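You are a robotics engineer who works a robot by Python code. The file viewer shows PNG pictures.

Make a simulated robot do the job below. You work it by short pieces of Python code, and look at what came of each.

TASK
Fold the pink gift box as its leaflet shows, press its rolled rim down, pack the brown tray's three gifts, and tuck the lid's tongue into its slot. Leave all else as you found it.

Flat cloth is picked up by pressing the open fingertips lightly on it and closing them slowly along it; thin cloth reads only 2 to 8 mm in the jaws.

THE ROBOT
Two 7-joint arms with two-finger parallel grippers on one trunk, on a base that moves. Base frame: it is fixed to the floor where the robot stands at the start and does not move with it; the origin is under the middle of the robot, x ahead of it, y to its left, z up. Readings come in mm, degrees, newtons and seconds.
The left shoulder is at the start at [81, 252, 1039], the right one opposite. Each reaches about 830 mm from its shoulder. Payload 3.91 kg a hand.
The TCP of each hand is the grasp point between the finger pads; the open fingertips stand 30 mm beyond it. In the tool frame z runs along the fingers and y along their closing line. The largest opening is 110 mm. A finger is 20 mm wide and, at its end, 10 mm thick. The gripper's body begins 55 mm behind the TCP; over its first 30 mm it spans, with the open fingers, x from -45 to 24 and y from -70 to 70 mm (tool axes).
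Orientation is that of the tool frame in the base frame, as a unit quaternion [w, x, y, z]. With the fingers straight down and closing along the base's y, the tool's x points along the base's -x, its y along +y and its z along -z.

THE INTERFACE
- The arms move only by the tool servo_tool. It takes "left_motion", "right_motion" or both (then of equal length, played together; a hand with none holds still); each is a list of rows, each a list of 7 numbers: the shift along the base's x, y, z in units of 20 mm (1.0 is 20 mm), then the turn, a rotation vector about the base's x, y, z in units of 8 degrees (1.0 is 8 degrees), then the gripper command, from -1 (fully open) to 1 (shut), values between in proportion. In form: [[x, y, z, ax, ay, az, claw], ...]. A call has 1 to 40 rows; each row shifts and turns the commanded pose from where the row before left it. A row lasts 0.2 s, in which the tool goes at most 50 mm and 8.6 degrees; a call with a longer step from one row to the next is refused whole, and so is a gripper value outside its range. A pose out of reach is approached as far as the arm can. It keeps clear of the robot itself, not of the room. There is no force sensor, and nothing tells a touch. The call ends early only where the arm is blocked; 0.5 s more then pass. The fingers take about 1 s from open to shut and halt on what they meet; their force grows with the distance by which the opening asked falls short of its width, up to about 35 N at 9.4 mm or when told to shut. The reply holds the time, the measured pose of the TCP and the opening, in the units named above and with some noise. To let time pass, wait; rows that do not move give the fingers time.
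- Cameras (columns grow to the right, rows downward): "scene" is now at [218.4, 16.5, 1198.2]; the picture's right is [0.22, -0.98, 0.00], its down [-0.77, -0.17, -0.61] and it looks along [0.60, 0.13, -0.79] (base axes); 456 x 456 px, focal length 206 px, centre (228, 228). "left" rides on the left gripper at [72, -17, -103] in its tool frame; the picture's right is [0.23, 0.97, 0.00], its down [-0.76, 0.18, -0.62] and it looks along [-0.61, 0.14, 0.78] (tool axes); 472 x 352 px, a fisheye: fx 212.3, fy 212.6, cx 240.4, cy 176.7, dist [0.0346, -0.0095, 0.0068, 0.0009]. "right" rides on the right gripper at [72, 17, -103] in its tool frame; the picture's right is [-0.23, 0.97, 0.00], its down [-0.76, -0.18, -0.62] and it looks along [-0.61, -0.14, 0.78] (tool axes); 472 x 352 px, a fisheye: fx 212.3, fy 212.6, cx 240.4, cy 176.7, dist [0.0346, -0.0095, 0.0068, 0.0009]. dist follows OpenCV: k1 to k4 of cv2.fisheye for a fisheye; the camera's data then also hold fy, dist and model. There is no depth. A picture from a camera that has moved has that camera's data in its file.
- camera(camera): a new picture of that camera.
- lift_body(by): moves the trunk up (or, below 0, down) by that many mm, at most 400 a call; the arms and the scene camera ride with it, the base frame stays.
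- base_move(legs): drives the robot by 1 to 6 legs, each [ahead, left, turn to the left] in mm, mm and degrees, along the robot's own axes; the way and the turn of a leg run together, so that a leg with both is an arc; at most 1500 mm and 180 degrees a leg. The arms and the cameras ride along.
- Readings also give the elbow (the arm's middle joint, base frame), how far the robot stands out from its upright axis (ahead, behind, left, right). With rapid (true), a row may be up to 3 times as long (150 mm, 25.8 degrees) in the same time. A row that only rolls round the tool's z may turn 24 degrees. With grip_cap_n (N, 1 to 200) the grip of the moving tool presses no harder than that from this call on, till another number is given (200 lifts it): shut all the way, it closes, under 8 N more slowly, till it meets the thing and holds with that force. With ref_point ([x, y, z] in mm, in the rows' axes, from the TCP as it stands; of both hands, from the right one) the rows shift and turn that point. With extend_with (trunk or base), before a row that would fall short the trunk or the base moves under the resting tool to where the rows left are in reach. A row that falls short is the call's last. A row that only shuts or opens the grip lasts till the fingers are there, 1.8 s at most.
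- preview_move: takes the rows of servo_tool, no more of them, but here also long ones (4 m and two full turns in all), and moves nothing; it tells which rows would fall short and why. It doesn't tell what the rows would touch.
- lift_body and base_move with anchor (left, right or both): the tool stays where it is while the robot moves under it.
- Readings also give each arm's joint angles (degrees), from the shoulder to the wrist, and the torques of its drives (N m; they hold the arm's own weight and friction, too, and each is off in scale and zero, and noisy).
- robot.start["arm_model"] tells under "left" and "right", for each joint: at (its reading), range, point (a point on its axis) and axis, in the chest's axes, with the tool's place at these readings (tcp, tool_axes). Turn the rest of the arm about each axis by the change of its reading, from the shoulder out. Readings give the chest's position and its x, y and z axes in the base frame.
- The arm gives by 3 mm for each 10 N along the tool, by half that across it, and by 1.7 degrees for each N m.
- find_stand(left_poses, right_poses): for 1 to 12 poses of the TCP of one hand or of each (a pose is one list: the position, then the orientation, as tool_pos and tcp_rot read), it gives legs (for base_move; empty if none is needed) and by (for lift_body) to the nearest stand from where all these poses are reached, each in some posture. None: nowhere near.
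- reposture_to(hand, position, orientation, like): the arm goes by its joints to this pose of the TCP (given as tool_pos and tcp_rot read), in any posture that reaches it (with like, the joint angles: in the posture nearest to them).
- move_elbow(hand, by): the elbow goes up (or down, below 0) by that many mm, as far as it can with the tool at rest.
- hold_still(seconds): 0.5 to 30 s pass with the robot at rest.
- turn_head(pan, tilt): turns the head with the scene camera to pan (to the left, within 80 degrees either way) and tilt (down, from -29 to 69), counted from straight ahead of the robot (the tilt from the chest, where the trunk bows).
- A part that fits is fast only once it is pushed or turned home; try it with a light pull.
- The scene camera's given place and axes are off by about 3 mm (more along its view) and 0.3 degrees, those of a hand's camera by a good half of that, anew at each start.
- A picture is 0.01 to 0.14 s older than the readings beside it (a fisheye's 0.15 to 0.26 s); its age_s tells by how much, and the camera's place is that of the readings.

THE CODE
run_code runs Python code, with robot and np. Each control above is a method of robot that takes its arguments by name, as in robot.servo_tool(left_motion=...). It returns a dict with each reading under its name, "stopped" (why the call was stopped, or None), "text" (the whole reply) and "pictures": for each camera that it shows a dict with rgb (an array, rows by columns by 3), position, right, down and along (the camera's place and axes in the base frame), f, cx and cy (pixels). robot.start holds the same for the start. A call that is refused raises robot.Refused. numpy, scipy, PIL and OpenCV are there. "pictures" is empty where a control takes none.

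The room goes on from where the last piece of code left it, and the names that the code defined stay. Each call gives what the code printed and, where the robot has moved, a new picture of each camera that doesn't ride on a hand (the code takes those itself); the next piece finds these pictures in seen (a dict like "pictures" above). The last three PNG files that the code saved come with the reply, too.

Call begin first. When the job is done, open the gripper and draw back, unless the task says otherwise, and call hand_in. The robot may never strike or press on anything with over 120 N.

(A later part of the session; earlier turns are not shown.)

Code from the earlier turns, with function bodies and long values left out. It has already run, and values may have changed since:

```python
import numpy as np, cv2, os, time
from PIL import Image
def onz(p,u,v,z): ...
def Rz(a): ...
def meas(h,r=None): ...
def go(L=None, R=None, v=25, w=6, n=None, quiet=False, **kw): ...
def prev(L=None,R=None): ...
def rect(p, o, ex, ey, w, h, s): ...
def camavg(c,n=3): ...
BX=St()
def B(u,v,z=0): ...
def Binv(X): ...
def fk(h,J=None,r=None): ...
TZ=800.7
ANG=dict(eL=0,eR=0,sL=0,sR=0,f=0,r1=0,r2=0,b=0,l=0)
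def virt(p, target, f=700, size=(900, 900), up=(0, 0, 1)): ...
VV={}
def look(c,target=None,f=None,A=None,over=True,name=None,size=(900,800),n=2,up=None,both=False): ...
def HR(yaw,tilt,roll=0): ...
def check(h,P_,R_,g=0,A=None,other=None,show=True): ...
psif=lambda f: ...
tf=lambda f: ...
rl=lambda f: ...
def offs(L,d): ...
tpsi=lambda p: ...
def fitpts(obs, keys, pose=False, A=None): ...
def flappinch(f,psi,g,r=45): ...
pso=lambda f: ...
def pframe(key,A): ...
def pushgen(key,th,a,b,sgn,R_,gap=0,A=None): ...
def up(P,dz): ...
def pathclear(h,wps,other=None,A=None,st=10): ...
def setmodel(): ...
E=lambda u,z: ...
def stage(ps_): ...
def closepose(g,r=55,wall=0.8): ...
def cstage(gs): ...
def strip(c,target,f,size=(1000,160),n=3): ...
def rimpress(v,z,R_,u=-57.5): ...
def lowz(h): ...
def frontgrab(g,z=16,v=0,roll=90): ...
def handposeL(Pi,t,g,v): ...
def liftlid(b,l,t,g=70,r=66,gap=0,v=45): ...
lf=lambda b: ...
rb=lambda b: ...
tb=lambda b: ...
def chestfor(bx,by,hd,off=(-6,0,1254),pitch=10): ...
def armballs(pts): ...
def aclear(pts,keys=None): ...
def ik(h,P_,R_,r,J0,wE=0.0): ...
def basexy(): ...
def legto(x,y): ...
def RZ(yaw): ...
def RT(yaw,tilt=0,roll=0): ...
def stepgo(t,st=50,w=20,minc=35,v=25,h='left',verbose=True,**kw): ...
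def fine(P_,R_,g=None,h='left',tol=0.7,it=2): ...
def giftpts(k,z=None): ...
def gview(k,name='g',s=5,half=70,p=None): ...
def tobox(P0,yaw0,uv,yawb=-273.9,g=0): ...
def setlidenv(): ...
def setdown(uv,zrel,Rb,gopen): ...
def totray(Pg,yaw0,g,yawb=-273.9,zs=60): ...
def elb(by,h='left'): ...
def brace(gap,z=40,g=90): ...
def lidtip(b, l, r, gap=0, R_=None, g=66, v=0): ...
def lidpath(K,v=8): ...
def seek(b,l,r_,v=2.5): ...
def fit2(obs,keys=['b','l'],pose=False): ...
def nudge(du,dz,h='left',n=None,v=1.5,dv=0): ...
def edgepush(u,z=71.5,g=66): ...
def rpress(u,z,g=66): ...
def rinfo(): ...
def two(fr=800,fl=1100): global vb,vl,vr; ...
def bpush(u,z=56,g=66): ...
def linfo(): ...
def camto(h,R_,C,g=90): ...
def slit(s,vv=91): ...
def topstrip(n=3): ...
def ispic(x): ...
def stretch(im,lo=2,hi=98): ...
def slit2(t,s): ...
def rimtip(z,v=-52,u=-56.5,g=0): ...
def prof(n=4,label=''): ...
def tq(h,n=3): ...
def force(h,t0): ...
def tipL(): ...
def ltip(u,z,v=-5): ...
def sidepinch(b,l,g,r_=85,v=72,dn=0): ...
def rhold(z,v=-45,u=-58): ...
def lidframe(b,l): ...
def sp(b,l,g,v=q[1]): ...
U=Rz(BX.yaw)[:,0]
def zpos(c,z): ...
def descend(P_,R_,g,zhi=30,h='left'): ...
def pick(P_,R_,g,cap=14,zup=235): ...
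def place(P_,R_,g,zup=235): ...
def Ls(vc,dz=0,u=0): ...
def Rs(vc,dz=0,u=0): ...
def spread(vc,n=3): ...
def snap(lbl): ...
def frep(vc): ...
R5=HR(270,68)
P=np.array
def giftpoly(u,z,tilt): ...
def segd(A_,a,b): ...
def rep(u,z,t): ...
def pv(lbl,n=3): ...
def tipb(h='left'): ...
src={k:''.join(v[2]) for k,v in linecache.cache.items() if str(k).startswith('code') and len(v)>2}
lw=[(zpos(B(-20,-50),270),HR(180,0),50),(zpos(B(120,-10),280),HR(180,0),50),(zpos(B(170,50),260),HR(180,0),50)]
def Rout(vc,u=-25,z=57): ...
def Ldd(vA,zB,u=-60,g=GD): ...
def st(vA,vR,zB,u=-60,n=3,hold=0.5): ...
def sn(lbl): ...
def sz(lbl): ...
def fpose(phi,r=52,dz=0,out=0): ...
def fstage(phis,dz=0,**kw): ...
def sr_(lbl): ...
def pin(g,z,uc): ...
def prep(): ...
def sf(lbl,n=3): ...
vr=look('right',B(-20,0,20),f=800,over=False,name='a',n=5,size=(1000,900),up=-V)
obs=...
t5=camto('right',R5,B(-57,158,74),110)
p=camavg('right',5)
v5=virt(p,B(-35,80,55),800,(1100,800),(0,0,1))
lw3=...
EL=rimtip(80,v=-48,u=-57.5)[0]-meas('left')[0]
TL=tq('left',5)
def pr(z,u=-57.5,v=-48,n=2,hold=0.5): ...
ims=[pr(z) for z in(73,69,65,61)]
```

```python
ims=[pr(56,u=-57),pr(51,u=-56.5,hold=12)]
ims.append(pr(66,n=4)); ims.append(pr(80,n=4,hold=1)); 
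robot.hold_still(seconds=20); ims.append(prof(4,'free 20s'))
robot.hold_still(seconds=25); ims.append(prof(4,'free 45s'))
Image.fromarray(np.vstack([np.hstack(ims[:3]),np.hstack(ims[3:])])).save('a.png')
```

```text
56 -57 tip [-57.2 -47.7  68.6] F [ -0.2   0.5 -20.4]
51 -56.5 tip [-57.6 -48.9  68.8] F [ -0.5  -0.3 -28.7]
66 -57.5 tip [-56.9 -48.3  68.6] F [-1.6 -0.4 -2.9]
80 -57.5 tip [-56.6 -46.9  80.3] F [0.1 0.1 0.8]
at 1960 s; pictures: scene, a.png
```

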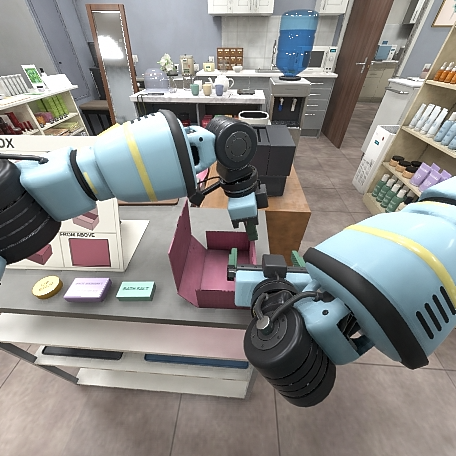

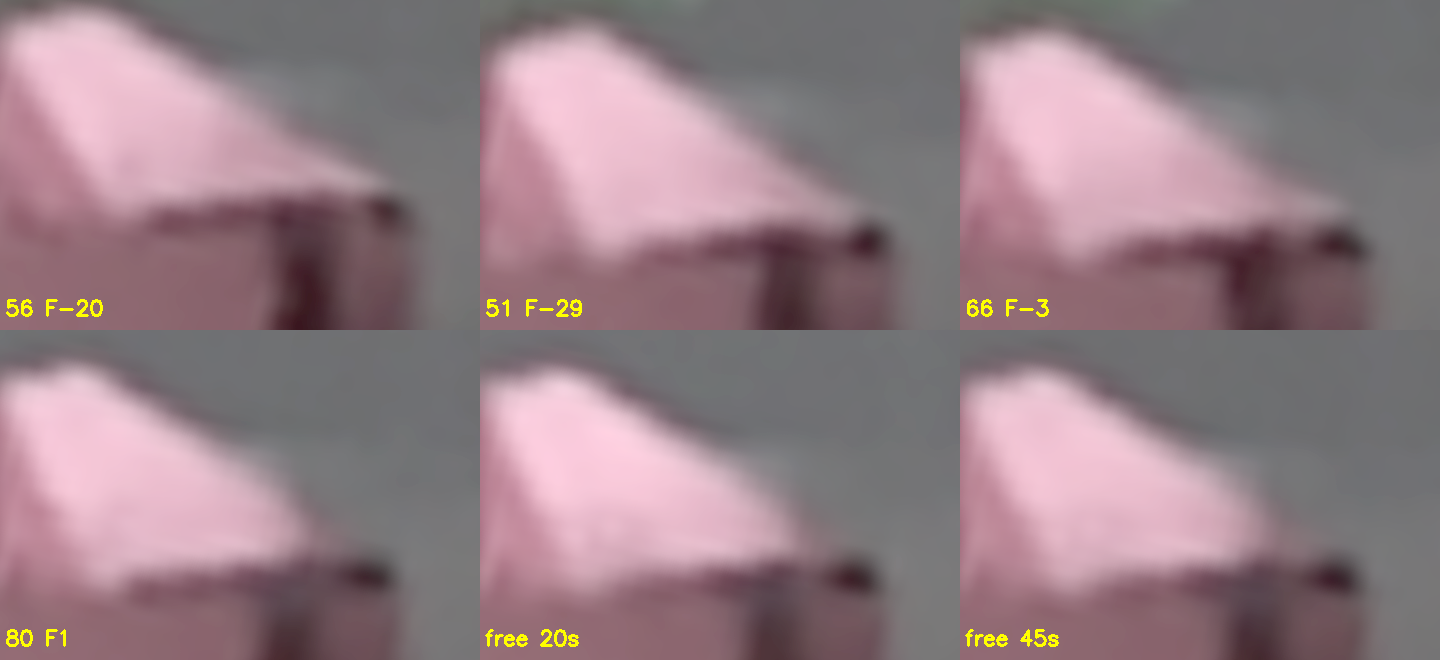

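```python
def show(a,b):
    for i in range(a,b): print('#####',i); print(src[f'code{i}'].strip())
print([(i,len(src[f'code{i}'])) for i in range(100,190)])
show(113,128)
```

```text
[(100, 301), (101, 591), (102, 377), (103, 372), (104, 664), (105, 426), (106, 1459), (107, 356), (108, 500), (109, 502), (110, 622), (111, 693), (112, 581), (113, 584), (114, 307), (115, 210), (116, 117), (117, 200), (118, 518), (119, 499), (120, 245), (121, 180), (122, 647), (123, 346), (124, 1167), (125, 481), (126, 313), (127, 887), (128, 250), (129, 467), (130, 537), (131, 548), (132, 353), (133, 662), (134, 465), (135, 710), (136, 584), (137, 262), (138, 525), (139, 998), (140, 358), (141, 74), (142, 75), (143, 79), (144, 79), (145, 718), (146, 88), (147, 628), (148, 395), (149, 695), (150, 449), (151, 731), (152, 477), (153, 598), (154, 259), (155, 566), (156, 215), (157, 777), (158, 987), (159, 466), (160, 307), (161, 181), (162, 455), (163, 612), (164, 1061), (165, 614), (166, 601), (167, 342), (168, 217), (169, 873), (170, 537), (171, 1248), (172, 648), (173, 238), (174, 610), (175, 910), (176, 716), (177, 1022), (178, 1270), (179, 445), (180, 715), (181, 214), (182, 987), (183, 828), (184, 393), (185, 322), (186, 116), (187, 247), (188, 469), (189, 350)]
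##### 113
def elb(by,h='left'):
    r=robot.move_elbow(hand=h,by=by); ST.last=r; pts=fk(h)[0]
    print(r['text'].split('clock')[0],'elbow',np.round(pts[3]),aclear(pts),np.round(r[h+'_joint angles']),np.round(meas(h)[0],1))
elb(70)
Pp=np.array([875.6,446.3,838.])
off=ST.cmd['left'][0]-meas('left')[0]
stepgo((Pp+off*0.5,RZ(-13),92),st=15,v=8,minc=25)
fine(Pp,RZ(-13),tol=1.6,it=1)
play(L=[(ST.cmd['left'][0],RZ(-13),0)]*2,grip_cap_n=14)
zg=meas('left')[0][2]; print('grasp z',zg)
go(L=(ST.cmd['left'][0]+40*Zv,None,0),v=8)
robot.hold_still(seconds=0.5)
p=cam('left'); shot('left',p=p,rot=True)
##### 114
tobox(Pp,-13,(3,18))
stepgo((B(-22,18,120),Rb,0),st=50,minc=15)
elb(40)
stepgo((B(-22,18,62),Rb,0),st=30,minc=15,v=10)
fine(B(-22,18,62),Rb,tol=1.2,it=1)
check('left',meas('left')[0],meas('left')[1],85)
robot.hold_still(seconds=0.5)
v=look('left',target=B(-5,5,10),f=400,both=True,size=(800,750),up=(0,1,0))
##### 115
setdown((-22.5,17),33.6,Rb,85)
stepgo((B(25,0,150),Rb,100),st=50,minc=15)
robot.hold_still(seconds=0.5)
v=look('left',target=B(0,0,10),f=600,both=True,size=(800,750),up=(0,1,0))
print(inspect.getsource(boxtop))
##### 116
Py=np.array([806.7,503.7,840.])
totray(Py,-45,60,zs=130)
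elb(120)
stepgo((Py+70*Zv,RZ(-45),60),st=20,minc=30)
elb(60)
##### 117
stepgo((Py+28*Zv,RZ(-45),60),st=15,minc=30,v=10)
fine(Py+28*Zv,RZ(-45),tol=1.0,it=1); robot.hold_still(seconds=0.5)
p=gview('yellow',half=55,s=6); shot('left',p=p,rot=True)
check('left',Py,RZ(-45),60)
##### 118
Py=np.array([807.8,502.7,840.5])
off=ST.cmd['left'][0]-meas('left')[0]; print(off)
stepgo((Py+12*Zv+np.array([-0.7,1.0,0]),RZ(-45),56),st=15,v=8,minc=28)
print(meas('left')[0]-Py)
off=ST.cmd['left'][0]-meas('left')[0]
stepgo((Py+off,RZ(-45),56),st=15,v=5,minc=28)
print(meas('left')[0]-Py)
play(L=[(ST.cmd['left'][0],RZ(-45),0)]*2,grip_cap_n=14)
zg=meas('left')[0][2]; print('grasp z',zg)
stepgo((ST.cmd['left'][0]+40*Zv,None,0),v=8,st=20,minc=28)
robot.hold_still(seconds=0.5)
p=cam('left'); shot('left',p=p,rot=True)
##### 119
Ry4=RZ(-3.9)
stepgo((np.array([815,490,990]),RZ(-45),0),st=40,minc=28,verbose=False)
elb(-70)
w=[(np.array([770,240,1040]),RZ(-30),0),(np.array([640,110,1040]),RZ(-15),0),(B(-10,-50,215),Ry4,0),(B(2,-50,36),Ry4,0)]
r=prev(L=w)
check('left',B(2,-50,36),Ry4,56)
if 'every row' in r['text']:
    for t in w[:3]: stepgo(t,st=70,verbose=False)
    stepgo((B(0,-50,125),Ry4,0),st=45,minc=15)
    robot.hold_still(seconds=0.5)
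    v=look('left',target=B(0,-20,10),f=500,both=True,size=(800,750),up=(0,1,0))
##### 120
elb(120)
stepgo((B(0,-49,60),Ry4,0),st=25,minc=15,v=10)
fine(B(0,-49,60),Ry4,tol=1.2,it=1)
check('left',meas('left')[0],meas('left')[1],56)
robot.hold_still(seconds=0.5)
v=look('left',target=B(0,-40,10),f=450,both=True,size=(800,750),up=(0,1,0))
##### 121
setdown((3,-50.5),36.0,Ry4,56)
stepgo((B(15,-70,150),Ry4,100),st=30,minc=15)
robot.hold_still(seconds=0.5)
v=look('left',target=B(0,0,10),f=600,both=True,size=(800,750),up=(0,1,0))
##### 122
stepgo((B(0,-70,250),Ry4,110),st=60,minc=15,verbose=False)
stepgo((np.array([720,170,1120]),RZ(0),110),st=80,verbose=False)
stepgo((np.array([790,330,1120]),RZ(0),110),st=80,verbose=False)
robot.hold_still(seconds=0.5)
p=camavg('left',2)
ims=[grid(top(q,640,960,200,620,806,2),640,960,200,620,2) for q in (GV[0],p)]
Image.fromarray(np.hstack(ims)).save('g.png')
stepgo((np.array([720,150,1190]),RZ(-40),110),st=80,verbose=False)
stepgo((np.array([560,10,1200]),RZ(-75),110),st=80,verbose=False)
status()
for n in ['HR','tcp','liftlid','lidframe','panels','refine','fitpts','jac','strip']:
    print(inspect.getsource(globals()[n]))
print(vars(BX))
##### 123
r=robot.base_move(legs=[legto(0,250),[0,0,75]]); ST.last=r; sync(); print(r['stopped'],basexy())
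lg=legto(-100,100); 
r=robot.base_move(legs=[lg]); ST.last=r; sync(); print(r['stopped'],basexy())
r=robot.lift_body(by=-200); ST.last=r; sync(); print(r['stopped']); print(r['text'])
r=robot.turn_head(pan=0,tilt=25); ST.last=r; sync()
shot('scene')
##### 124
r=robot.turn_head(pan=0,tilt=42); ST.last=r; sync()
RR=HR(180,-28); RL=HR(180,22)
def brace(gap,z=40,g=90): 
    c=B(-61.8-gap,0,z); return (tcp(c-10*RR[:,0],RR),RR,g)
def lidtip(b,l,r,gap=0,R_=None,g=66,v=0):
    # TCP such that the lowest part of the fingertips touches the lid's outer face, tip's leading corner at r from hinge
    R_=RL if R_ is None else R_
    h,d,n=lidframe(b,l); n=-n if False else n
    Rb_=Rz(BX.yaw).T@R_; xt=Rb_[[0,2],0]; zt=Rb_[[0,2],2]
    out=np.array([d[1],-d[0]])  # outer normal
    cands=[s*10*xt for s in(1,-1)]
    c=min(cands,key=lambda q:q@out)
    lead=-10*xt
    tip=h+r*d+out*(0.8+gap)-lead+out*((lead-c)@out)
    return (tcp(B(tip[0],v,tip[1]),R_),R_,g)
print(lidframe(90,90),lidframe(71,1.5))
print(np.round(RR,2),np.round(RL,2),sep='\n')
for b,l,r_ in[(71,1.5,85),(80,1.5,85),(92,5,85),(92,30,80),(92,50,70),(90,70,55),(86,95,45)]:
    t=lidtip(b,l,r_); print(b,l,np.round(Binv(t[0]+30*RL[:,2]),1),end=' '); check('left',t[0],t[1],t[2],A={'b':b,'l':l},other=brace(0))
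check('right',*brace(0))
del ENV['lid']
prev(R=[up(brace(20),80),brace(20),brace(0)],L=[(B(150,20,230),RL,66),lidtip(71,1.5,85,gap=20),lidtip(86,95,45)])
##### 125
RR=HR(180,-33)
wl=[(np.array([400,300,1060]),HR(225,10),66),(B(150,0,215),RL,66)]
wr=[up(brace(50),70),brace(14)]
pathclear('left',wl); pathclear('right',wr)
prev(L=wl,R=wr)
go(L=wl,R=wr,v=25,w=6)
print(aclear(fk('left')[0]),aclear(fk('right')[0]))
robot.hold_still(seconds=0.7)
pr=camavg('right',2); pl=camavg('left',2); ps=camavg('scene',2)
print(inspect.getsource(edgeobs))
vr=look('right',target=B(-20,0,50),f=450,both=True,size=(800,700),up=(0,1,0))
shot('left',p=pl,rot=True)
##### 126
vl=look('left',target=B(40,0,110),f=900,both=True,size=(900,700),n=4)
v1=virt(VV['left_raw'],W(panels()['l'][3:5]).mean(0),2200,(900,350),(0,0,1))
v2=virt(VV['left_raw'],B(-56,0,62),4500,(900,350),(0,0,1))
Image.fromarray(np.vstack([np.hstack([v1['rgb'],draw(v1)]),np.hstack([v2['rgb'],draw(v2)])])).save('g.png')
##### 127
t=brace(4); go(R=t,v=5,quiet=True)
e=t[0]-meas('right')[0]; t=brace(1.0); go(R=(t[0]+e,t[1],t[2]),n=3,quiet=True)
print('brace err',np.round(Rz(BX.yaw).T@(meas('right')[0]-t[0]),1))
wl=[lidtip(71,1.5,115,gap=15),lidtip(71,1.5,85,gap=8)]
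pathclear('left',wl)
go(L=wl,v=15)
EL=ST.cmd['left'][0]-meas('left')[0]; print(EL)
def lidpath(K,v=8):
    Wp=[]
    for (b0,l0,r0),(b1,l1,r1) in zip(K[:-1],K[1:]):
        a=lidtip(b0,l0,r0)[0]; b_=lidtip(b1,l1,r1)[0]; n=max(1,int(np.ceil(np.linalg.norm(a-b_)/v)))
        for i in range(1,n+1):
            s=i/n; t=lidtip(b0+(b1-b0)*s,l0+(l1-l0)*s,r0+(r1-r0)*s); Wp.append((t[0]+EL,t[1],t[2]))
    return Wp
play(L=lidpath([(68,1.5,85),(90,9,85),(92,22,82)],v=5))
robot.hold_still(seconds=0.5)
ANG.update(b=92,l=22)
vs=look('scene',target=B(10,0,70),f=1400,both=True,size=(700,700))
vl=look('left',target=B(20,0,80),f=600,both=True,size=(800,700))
at 1960 s; pictures: none, as the robot has not moved
```

```python
show(128,144)
```

```text
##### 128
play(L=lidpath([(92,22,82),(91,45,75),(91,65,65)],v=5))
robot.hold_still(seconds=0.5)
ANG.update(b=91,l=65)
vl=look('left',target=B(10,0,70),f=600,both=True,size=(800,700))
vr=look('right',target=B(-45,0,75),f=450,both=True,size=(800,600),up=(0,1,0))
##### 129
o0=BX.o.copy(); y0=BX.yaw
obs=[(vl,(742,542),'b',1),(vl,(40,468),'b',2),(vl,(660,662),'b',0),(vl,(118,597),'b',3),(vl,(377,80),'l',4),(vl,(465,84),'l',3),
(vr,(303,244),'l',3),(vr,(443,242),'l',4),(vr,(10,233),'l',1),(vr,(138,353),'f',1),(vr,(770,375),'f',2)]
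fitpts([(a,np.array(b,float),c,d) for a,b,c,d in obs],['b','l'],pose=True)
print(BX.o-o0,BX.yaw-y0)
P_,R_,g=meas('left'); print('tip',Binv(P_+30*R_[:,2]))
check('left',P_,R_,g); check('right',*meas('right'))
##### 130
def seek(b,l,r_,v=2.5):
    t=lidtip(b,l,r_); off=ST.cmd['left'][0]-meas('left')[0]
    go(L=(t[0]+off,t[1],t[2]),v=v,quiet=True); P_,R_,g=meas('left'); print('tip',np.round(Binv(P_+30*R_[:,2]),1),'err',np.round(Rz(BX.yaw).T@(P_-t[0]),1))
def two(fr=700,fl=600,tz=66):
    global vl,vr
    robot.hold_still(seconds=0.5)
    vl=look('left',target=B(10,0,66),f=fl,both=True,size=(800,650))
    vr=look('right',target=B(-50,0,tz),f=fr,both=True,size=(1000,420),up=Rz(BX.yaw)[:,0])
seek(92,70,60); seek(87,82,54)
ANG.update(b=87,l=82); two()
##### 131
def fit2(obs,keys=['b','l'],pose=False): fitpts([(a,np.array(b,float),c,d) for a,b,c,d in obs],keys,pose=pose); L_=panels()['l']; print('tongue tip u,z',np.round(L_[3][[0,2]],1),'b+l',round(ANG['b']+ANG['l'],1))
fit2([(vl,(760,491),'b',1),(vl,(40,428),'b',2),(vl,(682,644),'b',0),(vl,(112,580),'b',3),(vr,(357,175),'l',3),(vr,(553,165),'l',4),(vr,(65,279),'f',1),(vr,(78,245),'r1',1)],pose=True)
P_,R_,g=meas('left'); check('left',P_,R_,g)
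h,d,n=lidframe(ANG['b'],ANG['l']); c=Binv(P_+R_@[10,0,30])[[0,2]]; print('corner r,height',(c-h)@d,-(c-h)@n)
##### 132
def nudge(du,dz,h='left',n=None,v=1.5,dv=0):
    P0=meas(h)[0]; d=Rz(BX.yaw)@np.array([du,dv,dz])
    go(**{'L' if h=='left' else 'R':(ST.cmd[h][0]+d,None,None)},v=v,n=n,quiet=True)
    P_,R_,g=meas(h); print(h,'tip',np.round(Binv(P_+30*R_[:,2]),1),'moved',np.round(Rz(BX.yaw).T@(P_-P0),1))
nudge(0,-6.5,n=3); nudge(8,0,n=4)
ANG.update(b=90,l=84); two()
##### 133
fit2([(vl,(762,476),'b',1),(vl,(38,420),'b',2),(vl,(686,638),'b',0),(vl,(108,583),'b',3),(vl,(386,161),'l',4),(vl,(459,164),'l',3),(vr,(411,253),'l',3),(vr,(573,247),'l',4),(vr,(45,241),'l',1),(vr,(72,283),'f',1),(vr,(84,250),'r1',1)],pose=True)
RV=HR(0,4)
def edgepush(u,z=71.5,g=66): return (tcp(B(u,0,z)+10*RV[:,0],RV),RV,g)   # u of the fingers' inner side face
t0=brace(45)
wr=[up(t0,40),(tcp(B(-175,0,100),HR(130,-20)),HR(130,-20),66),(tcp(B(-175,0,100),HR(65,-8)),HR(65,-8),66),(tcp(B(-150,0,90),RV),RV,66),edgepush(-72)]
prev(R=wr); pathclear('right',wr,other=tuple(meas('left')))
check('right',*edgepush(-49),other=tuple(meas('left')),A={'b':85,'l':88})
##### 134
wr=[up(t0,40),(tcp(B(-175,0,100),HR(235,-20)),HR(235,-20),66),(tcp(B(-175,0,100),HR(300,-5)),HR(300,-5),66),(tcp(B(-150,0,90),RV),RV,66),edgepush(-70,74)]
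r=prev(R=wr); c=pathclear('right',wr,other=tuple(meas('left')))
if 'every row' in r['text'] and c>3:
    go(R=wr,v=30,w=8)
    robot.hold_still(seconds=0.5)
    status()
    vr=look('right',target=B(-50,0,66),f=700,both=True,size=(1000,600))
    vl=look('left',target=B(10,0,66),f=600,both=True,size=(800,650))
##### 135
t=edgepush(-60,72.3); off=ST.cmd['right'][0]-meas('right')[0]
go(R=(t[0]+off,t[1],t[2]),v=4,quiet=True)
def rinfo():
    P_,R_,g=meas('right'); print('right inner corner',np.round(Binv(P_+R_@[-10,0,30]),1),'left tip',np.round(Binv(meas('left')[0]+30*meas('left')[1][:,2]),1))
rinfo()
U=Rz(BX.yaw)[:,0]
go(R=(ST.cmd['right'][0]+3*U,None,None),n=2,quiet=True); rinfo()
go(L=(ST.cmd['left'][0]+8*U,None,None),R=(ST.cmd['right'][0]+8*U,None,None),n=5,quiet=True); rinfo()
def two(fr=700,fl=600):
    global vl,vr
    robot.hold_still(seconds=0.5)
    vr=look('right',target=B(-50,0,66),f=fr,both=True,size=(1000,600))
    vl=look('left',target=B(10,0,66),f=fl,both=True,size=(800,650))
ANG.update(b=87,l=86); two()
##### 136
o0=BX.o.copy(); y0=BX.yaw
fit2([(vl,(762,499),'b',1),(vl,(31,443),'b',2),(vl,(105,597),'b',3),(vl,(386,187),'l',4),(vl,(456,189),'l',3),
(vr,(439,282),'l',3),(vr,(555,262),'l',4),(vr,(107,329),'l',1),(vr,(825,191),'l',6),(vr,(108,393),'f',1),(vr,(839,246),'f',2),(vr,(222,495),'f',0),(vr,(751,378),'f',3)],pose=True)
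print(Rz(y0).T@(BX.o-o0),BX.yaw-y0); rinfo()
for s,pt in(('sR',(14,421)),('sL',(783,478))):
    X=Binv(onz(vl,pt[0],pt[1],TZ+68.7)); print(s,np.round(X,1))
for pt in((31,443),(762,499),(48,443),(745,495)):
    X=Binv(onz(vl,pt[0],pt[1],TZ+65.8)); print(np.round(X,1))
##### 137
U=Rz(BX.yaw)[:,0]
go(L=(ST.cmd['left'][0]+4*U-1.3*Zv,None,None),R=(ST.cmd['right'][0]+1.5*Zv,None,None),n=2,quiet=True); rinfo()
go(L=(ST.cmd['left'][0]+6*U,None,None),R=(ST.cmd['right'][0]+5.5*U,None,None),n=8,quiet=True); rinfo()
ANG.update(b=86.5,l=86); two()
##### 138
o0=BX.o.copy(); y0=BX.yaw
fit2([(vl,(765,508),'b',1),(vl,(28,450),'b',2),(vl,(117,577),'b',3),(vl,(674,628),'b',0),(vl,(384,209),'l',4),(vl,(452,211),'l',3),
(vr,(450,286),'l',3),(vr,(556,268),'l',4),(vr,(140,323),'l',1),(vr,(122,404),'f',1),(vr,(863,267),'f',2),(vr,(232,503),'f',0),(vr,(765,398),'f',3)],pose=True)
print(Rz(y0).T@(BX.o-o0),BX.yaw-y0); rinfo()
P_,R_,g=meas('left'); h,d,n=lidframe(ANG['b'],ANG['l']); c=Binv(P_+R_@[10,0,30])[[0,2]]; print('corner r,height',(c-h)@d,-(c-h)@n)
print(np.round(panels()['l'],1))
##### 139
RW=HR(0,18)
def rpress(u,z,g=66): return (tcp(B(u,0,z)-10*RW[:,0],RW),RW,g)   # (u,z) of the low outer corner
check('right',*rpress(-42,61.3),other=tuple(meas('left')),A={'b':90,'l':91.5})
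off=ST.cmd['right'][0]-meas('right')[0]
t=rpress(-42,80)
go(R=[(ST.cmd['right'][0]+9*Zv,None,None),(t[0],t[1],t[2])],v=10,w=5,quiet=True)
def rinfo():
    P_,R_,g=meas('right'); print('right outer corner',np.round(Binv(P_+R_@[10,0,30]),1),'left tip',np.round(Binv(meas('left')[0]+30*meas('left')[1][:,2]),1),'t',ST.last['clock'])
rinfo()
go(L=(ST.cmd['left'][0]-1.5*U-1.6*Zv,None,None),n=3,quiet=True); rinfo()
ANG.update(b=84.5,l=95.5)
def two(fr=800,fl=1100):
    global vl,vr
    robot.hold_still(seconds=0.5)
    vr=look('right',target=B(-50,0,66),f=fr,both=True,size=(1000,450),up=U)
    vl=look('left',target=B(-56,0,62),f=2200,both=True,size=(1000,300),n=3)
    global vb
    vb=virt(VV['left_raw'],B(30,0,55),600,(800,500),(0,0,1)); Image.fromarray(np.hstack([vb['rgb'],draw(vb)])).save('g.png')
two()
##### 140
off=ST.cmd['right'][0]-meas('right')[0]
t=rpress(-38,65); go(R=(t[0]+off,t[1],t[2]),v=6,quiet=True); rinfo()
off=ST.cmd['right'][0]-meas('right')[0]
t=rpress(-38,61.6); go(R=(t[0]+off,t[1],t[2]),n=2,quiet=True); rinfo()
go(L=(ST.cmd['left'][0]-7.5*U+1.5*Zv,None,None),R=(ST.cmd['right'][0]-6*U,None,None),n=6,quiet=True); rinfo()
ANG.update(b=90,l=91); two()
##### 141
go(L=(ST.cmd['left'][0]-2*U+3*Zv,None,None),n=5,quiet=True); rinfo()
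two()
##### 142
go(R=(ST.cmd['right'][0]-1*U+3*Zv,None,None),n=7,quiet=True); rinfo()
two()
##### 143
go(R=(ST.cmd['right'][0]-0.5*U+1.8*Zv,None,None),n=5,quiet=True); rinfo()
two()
at 1960 s; pictures: none, as the robot has not moved
```

```python
show(144,160)
```

```text
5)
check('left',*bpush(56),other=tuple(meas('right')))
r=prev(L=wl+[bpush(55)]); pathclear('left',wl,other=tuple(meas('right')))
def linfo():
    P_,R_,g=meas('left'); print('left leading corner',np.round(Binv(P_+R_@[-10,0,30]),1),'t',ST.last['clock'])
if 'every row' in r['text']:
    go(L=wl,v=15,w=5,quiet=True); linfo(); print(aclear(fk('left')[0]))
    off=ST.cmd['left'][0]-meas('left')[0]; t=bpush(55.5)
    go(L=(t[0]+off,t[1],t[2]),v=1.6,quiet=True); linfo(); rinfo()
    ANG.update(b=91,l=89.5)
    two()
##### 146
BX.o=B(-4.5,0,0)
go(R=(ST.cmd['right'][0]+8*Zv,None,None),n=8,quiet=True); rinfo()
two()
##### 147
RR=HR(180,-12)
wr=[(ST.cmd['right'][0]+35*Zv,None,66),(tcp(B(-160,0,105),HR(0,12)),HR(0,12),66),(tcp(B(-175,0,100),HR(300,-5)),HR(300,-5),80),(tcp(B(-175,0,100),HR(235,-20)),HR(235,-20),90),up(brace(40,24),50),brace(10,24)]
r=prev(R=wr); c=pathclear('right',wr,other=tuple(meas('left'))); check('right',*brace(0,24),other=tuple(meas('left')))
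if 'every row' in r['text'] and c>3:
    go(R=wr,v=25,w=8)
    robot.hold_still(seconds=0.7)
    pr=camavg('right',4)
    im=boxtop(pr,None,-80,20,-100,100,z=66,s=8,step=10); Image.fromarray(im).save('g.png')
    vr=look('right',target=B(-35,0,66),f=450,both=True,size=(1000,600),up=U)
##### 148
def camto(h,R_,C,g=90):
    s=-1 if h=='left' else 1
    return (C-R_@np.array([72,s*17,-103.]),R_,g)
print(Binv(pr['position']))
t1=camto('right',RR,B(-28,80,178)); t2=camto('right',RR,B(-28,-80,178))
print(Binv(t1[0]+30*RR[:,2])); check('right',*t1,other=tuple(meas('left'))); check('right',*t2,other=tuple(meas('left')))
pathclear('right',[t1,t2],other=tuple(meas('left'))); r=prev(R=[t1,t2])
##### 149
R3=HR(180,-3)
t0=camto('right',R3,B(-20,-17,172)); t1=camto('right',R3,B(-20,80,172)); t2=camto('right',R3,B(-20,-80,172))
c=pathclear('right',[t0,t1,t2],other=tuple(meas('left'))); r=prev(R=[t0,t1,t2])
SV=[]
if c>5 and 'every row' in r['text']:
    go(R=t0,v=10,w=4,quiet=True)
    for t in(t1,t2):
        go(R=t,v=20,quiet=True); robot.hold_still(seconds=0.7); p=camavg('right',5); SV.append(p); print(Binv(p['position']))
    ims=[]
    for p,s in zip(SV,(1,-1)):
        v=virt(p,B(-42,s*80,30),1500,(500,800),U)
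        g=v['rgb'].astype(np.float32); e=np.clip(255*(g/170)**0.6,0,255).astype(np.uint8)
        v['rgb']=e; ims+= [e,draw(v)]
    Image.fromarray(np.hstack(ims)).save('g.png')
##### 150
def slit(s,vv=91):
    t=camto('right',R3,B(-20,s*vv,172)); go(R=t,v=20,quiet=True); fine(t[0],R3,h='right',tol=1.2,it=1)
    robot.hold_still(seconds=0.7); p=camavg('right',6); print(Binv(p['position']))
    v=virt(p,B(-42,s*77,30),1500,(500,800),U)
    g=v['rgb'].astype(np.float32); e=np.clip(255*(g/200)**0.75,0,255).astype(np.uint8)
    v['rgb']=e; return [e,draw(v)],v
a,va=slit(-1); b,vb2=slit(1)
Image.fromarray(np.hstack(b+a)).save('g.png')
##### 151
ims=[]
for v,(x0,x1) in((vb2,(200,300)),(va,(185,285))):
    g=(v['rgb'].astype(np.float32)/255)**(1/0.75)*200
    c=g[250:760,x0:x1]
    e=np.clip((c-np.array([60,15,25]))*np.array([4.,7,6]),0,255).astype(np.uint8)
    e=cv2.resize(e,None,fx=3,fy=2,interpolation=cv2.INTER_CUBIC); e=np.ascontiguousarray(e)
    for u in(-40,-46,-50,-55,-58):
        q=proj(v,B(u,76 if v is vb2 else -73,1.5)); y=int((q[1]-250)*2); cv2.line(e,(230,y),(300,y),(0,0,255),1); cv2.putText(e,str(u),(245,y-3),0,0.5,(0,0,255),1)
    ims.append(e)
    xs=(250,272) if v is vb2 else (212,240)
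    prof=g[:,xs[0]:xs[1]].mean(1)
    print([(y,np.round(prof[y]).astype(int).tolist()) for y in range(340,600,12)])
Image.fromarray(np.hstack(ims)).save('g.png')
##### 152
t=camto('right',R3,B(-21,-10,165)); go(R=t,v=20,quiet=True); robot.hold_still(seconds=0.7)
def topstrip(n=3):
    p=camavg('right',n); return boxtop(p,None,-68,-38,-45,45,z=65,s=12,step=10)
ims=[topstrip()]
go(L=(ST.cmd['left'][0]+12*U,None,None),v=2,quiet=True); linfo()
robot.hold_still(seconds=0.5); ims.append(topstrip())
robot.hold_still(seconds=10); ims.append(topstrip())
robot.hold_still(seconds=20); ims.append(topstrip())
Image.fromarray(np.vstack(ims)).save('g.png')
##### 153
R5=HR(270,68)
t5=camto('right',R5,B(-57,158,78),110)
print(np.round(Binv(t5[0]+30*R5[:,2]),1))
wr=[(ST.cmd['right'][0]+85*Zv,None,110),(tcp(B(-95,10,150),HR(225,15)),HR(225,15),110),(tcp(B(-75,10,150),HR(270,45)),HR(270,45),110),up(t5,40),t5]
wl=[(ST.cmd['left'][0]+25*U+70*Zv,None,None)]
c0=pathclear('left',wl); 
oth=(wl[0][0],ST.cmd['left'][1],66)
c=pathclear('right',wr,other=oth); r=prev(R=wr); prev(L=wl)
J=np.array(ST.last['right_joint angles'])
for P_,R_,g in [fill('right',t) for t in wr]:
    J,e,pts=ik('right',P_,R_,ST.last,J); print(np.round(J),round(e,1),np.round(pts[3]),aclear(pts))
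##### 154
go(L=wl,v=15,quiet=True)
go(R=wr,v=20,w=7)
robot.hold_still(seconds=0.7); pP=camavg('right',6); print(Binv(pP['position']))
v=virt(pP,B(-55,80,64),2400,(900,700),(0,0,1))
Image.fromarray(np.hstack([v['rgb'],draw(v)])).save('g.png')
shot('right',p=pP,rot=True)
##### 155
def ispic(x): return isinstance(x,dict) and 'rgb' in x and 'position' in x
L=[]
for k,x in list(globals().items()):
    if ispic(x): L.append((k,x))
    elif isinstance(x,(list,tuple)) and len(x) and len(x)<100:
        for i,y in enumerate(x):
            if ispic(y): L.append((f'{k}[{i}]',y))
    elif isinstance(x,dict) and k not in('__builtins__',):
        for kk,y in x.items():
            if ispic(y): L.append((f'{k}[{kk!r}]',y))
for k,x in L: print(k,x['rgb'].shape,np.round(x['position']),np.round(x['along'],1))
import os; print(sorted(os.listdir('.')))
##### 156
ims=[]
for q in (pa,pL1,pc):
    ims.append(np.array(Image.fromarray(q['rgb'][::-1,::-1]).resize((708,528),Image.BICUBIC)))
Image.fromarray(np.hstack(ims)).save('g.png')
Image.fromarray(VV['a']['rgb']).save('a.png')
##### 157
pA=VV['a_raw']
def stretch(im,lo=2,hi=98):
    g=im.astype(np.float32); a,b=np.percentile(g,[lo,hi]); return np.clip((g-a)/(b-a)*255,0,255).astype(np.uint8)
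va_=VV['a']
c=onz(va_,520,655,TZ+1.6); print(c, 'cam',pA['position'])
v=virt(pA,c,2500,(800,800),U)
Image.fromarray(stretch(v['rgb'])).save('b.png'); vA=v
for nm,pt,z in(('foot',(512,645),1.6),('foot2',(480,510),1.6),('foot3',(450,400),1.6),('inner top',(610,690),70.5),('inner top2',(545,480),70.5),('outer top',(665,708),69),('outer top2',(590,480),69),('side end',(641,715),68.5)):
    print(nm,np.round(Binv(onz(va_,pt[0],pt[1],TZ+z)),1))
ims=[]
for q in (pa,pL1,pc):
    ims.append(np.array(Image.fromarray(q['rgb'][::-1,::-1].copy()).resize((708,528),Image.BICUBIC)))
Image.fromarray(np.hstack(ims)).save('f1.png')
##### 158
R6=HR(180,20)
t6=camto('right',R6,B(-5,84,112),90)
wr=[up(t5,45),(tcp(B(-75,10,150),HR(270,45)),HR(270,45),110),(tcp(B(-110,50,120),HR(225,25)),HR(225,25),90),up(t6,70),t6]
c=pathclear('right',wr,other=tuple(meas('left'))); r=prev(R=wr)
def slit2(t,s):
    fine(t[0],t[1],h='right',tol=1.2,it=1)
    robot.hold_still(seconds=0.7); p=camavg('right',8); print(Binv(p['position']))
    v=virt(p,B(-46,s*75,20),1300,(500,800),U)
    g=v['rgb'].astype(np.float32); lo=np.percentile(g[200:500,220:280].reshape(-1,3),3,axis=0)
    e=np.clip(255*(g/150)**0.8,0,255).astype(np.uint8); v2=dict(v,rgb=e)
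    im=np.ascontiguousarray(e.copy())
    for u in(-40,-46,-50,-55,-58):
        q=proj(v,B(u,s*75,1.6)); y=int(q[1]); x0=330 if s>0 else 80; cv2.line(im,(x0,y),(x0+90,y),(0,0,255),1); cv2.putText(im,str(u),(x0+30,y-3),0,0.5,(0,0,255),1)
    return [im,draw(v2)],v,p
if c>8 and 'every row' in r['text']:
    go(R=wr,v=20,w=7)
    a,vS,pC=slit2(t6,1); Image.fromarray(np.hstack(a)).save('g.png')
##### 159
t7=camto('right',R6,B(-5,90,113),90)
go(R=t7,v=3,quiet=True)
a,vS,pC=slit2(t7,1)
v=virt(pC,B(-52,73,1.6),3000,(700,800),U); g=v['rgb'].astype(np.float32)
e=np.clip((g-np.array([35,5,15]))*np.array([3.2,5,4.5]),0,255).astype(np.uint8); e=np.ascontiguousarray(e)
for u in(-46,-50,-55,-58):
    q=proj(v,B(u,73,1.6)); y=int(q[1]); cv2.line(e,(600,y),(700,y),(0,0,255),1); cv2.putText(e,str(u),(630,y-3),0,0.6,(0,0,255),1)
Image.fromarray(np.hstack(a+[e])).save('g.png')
at 1960 s; pictures: none, as the robot has not moved
```

```python
go(L=rimtip(110,v=-55,u=-66),v=12,quiet=True)
go(L=rimtip(200,v=-55,u=-60),v=20,quiet=True)
for w in lw: stepgo(w,st=80,verbose=False)
go(R=up(t5,50),v=15,quiet=True)
for q in([500,-10,975],[505,-100,985]): stepgo((P(q,float),R5,110),h='right',st=60,verbose=False)
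stepgo((P([455,390,TZ+235]),RZ(-45),100),st=80,w=30,verbose=False)
stepgo((P([470,390,TZ+225]),RZ(0),100),st=80,w=30,verbose=False); print(aclear(fk('left')[0]))
robot.hold_still(seconds=0.7)
pG=camavg('left',5)
def topw(p,x0,x1,y0,y1,z,s=4):
    im=np.ascontiguousarray(rect(p,P([x1,y1,TZ+z],float),P([0,-1.,0]),P([-1.,0,0]),y1-y0,x1-x0,s))
    return im
Image.fromarray(topw(pG,390,510,240,540,16.5,5)).save('a.png')
vs=look('scene',B(0,0,30),f=1500,over=True,name='b',n=3)
```

```text
(174, 'leaf')
at 1978 s; pictures: scene, a.png, b.png
```

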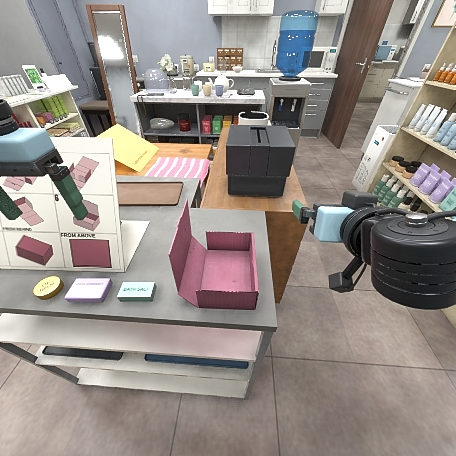

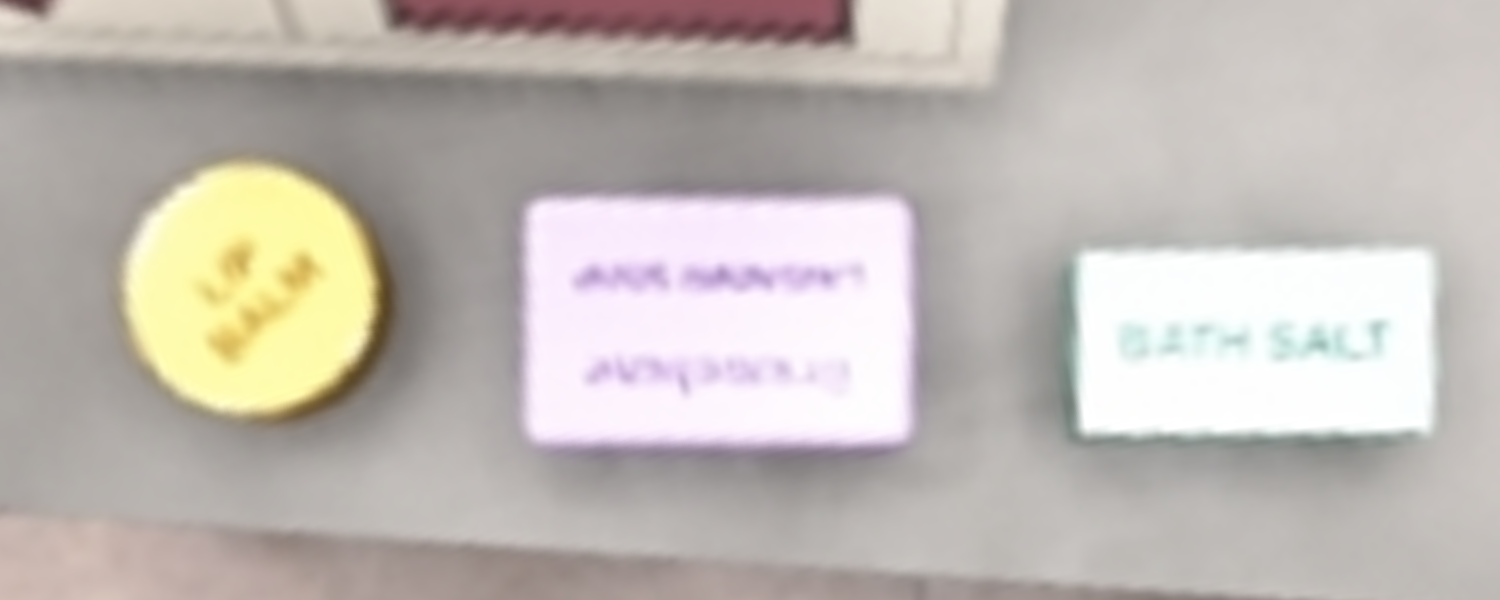

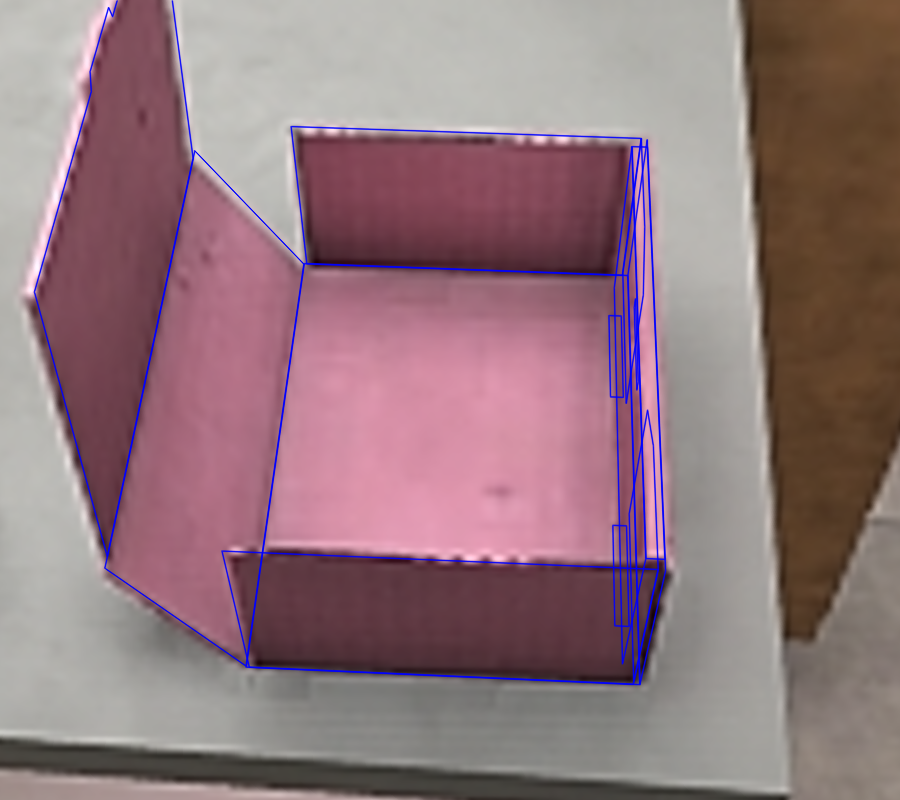

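```python
ANG.update(b=58,l=33.5)
R0=HR(0,0); Rt=HR(-90,0)
Gp={'g':(P([441.8,290.5,TZ+34]),84),'p':(P([446.3,396,TZ+33.5]),92),'y':(P([452.5,490,TZ+33.5]),64)}
Gb={'g':((27,20),R0,82),'p':((-22.5,17),R0,88),'y':((3,-50.5),Rt,60)}
for k in 'gpy':
    check('left',Gp[k][0],RZ(0),Gp[k][1]); (u_,v_),R_,g_=Gb[k]
    for z in(120,80,35): check('left',B(u_,v_,z),R_,g_)
    prev(L=[(zpos(Gp[k][0],150),RZ(0),0),(Gp[k][0],RZ(0),0),(zpos(Gp[k][0],235),RZ(0),0),(B(u_,v_,235),R_,0),(B(u_,v_,35),R_,0)])
```

```text
tip:table 4.0 [] | fing:table 34.0 [] | body:leaf 54.4 [] | cam:table 131.7 [] | wrist:leaf 95.0 []
tip:table 90.0 [('sL', 23.1)] | fing:table 120.0 [] | body:table 175.0 [('l', 16.6)] | cam:table 217.0 [] | wrist:leaf 212.7 []
tip:table 50.0 [('sL', 10.1)] | fing:table 80.0 [('sL', 12.4)] | body:table 135.0 [('l', 16.3)] | cam:table 177.0 [] | wrist:table 190.0 []
tip:table 5.0 [('base', 3.2), ('sL', 10.1)] | fing:table 35.0 [('sL', 6.1)] | body:table 90.0 [('l', 17.4), ('sL', 20.4)] | cam:table 132.0 [] | wrist:table 145.0 [('l', 20.9)]
every row is in reach
tip:table 3.5 [] | fing:table 33.5 [] | body:leaf 49.6 [] | cam:table 131.5 [] | wrist:leaf 84.4 []
tip:table 90.0 [('sL', 23.1)] | fing:table 120.0 [] | body:table 175.0 [] | cam:table 217.0 [] | wrist:table 230.0 []
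tip:table 50.0 [('sL', 10.1), ('r2', 22.5)] | fing:table 80.0 [('sL', 12.4), ('r1', 25.3)] | body:table 135.0 [] | cam:table 177.0 [] | wrist:table 190.0 []
tip:table 5.0 [('base', 3.2), ('sL', 10.1)] | fing:table 35.0 [('sL', 6.1), ('r1', 20.8)] | body:table 90.0 [('sL', 20.6), ('r1', 22.5)] | cam:table 132.0 [] | wrist:table 145.0 []
every row is in reach
tip:table 3.5 [] | fing:table 33.5 [] | body:leaf 47.4 [] | cam:table 131.5 [] | wrist:leaf 82.2 []
tip:table 90.0 [('r2', 28.0), ('r1', 28.0)] | fing:table 120.0 [] | body:table 175.0 [('l', 19.1)] | cam:table 217.0 [] | wrist:leaf 203.4 []
tip:table 50.0 [('r2', 18.0), ('r1', 18.0)] | fing:table 80.0 [('r1', 18.1), ('r2', 18.1)] | body:table 135.0 [('l', 17.4)] | cam:table 177.0 [] | wrist:table 190.0 []
tip:table 5.0 [('base', 3.2), ('b', 14.7)] | fing:table 35.0 [('r2', 14.0), ('r1', 14.0)] | body:table 90.0 [('l', 18.0), ('eR', 20.4)] | cam:table 132.0 [] | wrist:table 145.0 []
every row is in reach
at 1978 s; pictures: scene
```

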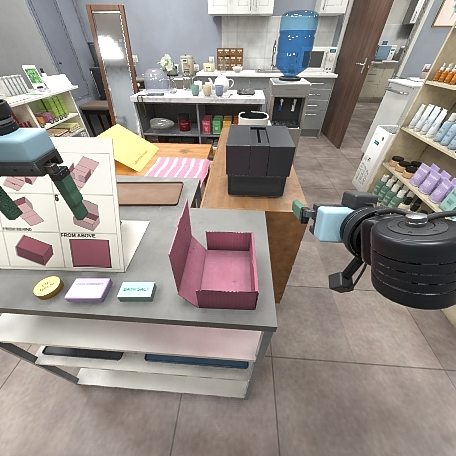

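```python
Gb={'g':((26,18),R0,79),'p':((-22.5,16.5),R0,86),'y':((3,-50.5),Rt,60)}
def pack(k):
    Pk,g=Gp[k]; (u_,v_),R_,g_=Gb[k]
    stepgo((zpos(Pk,220),RZ(0),g),st=80,w=30,verbose=False)
    zg=pick(Pk,RZ(0),g,zup=238); print('arm',aclear(fk('left')[0]))
    stepgo((zpos(B(u_,v_),240),R_,0),st=70,w=25,verbose=False)
    place(B(u_,v_,zg+1.9),R_,g_,zup=150)
    robot.hold_still(seconds=0.6)
    v=look('left',B(0,0,15),f=700,over=False,name='a',n=3,up=U)
    go(L=(zpos(B(u_,v_),240),R_,g_),v=25,quiet=True)
pack('g')
```

```text
at [0.4 1.3 0. ]
grip 69.4 z 34.0
held 69.4
arm (207, 'leaf')
at [ 0.  -0.   1.3]
at 2006 s; pictures: scene, a.png
```

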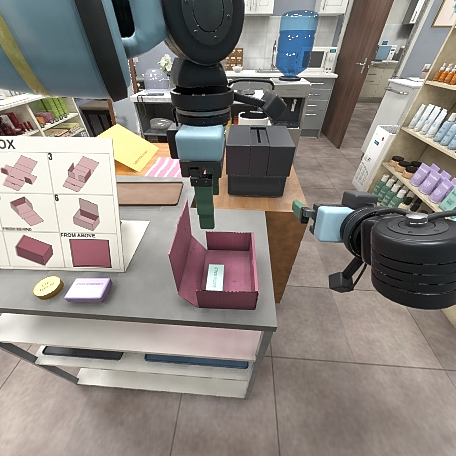

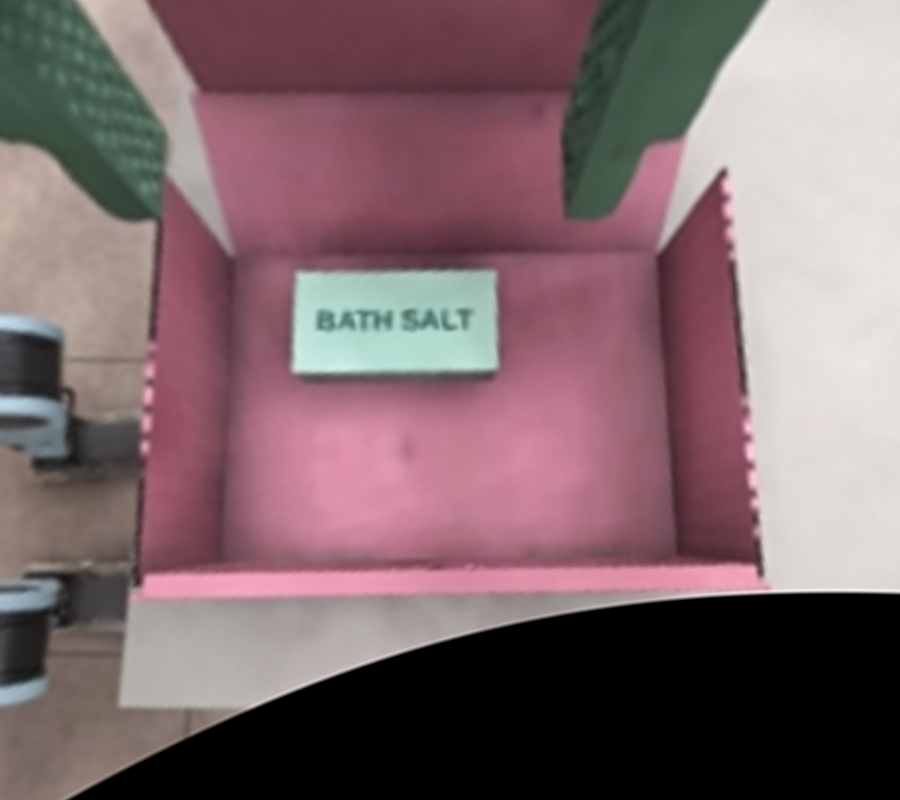

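```python
pack('p')
```

```text
at [ 0.6 -0.5 -0.1]
grip 77.4 z 33.5
held 77.4
arm (203, 'leaf')
at [0.5 0.4 2.5]
at 2038 s; pictures: scene, a.png
```

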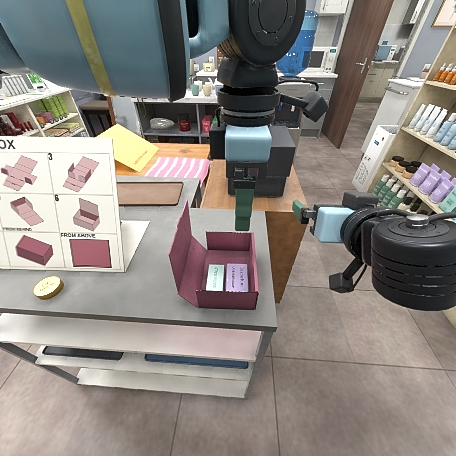

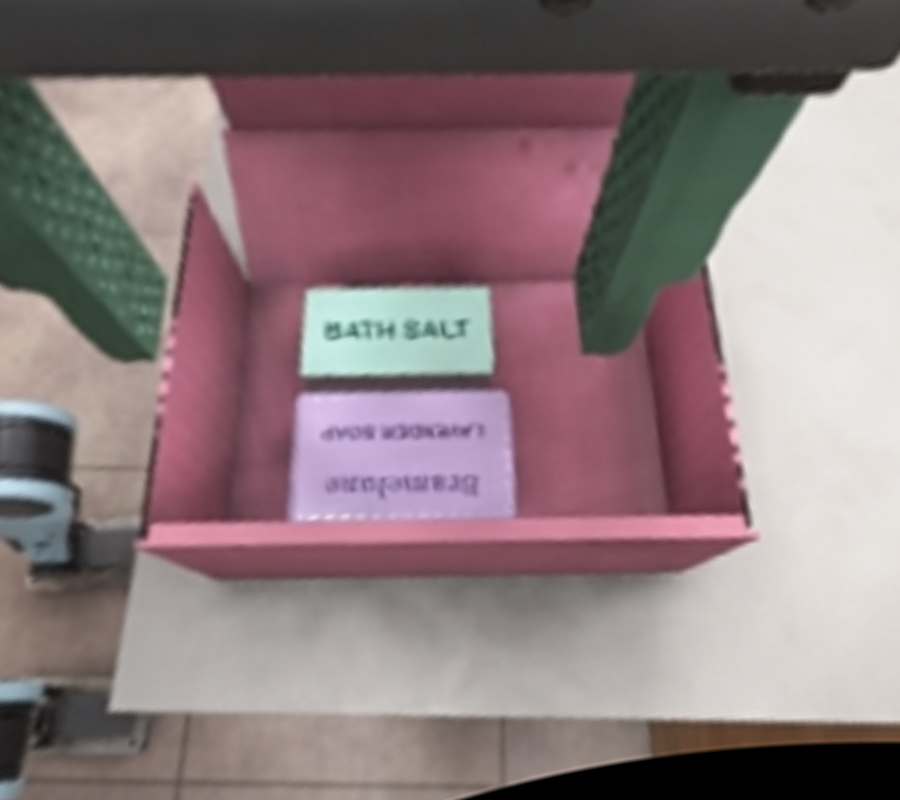

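```python
v=VV['a']; e=Binv(onz(v,513,450,TZ+17.6)); w_=Binv(onz(v,657,420,TZ+1.6)); print(np.round(e,1),np.round(w_,1))
vc=(e[1]+w_[1])/2; print(vc); assert -54<vc<-49
Gb['y']=((3,vc),Rt,60)
pack('y')
```

```text
[-20.2 -22.   17.6] [ -3.7 -79.1   1.6]
-50.5375140934646
at [-0.2  1.3  1.6]
grip 48.2 z 35.0
held 48.2
arm (200, 'leaf')
at [-1.4 -0.6 -0.3]
at 2072 s; pictures: scene, a.png
```

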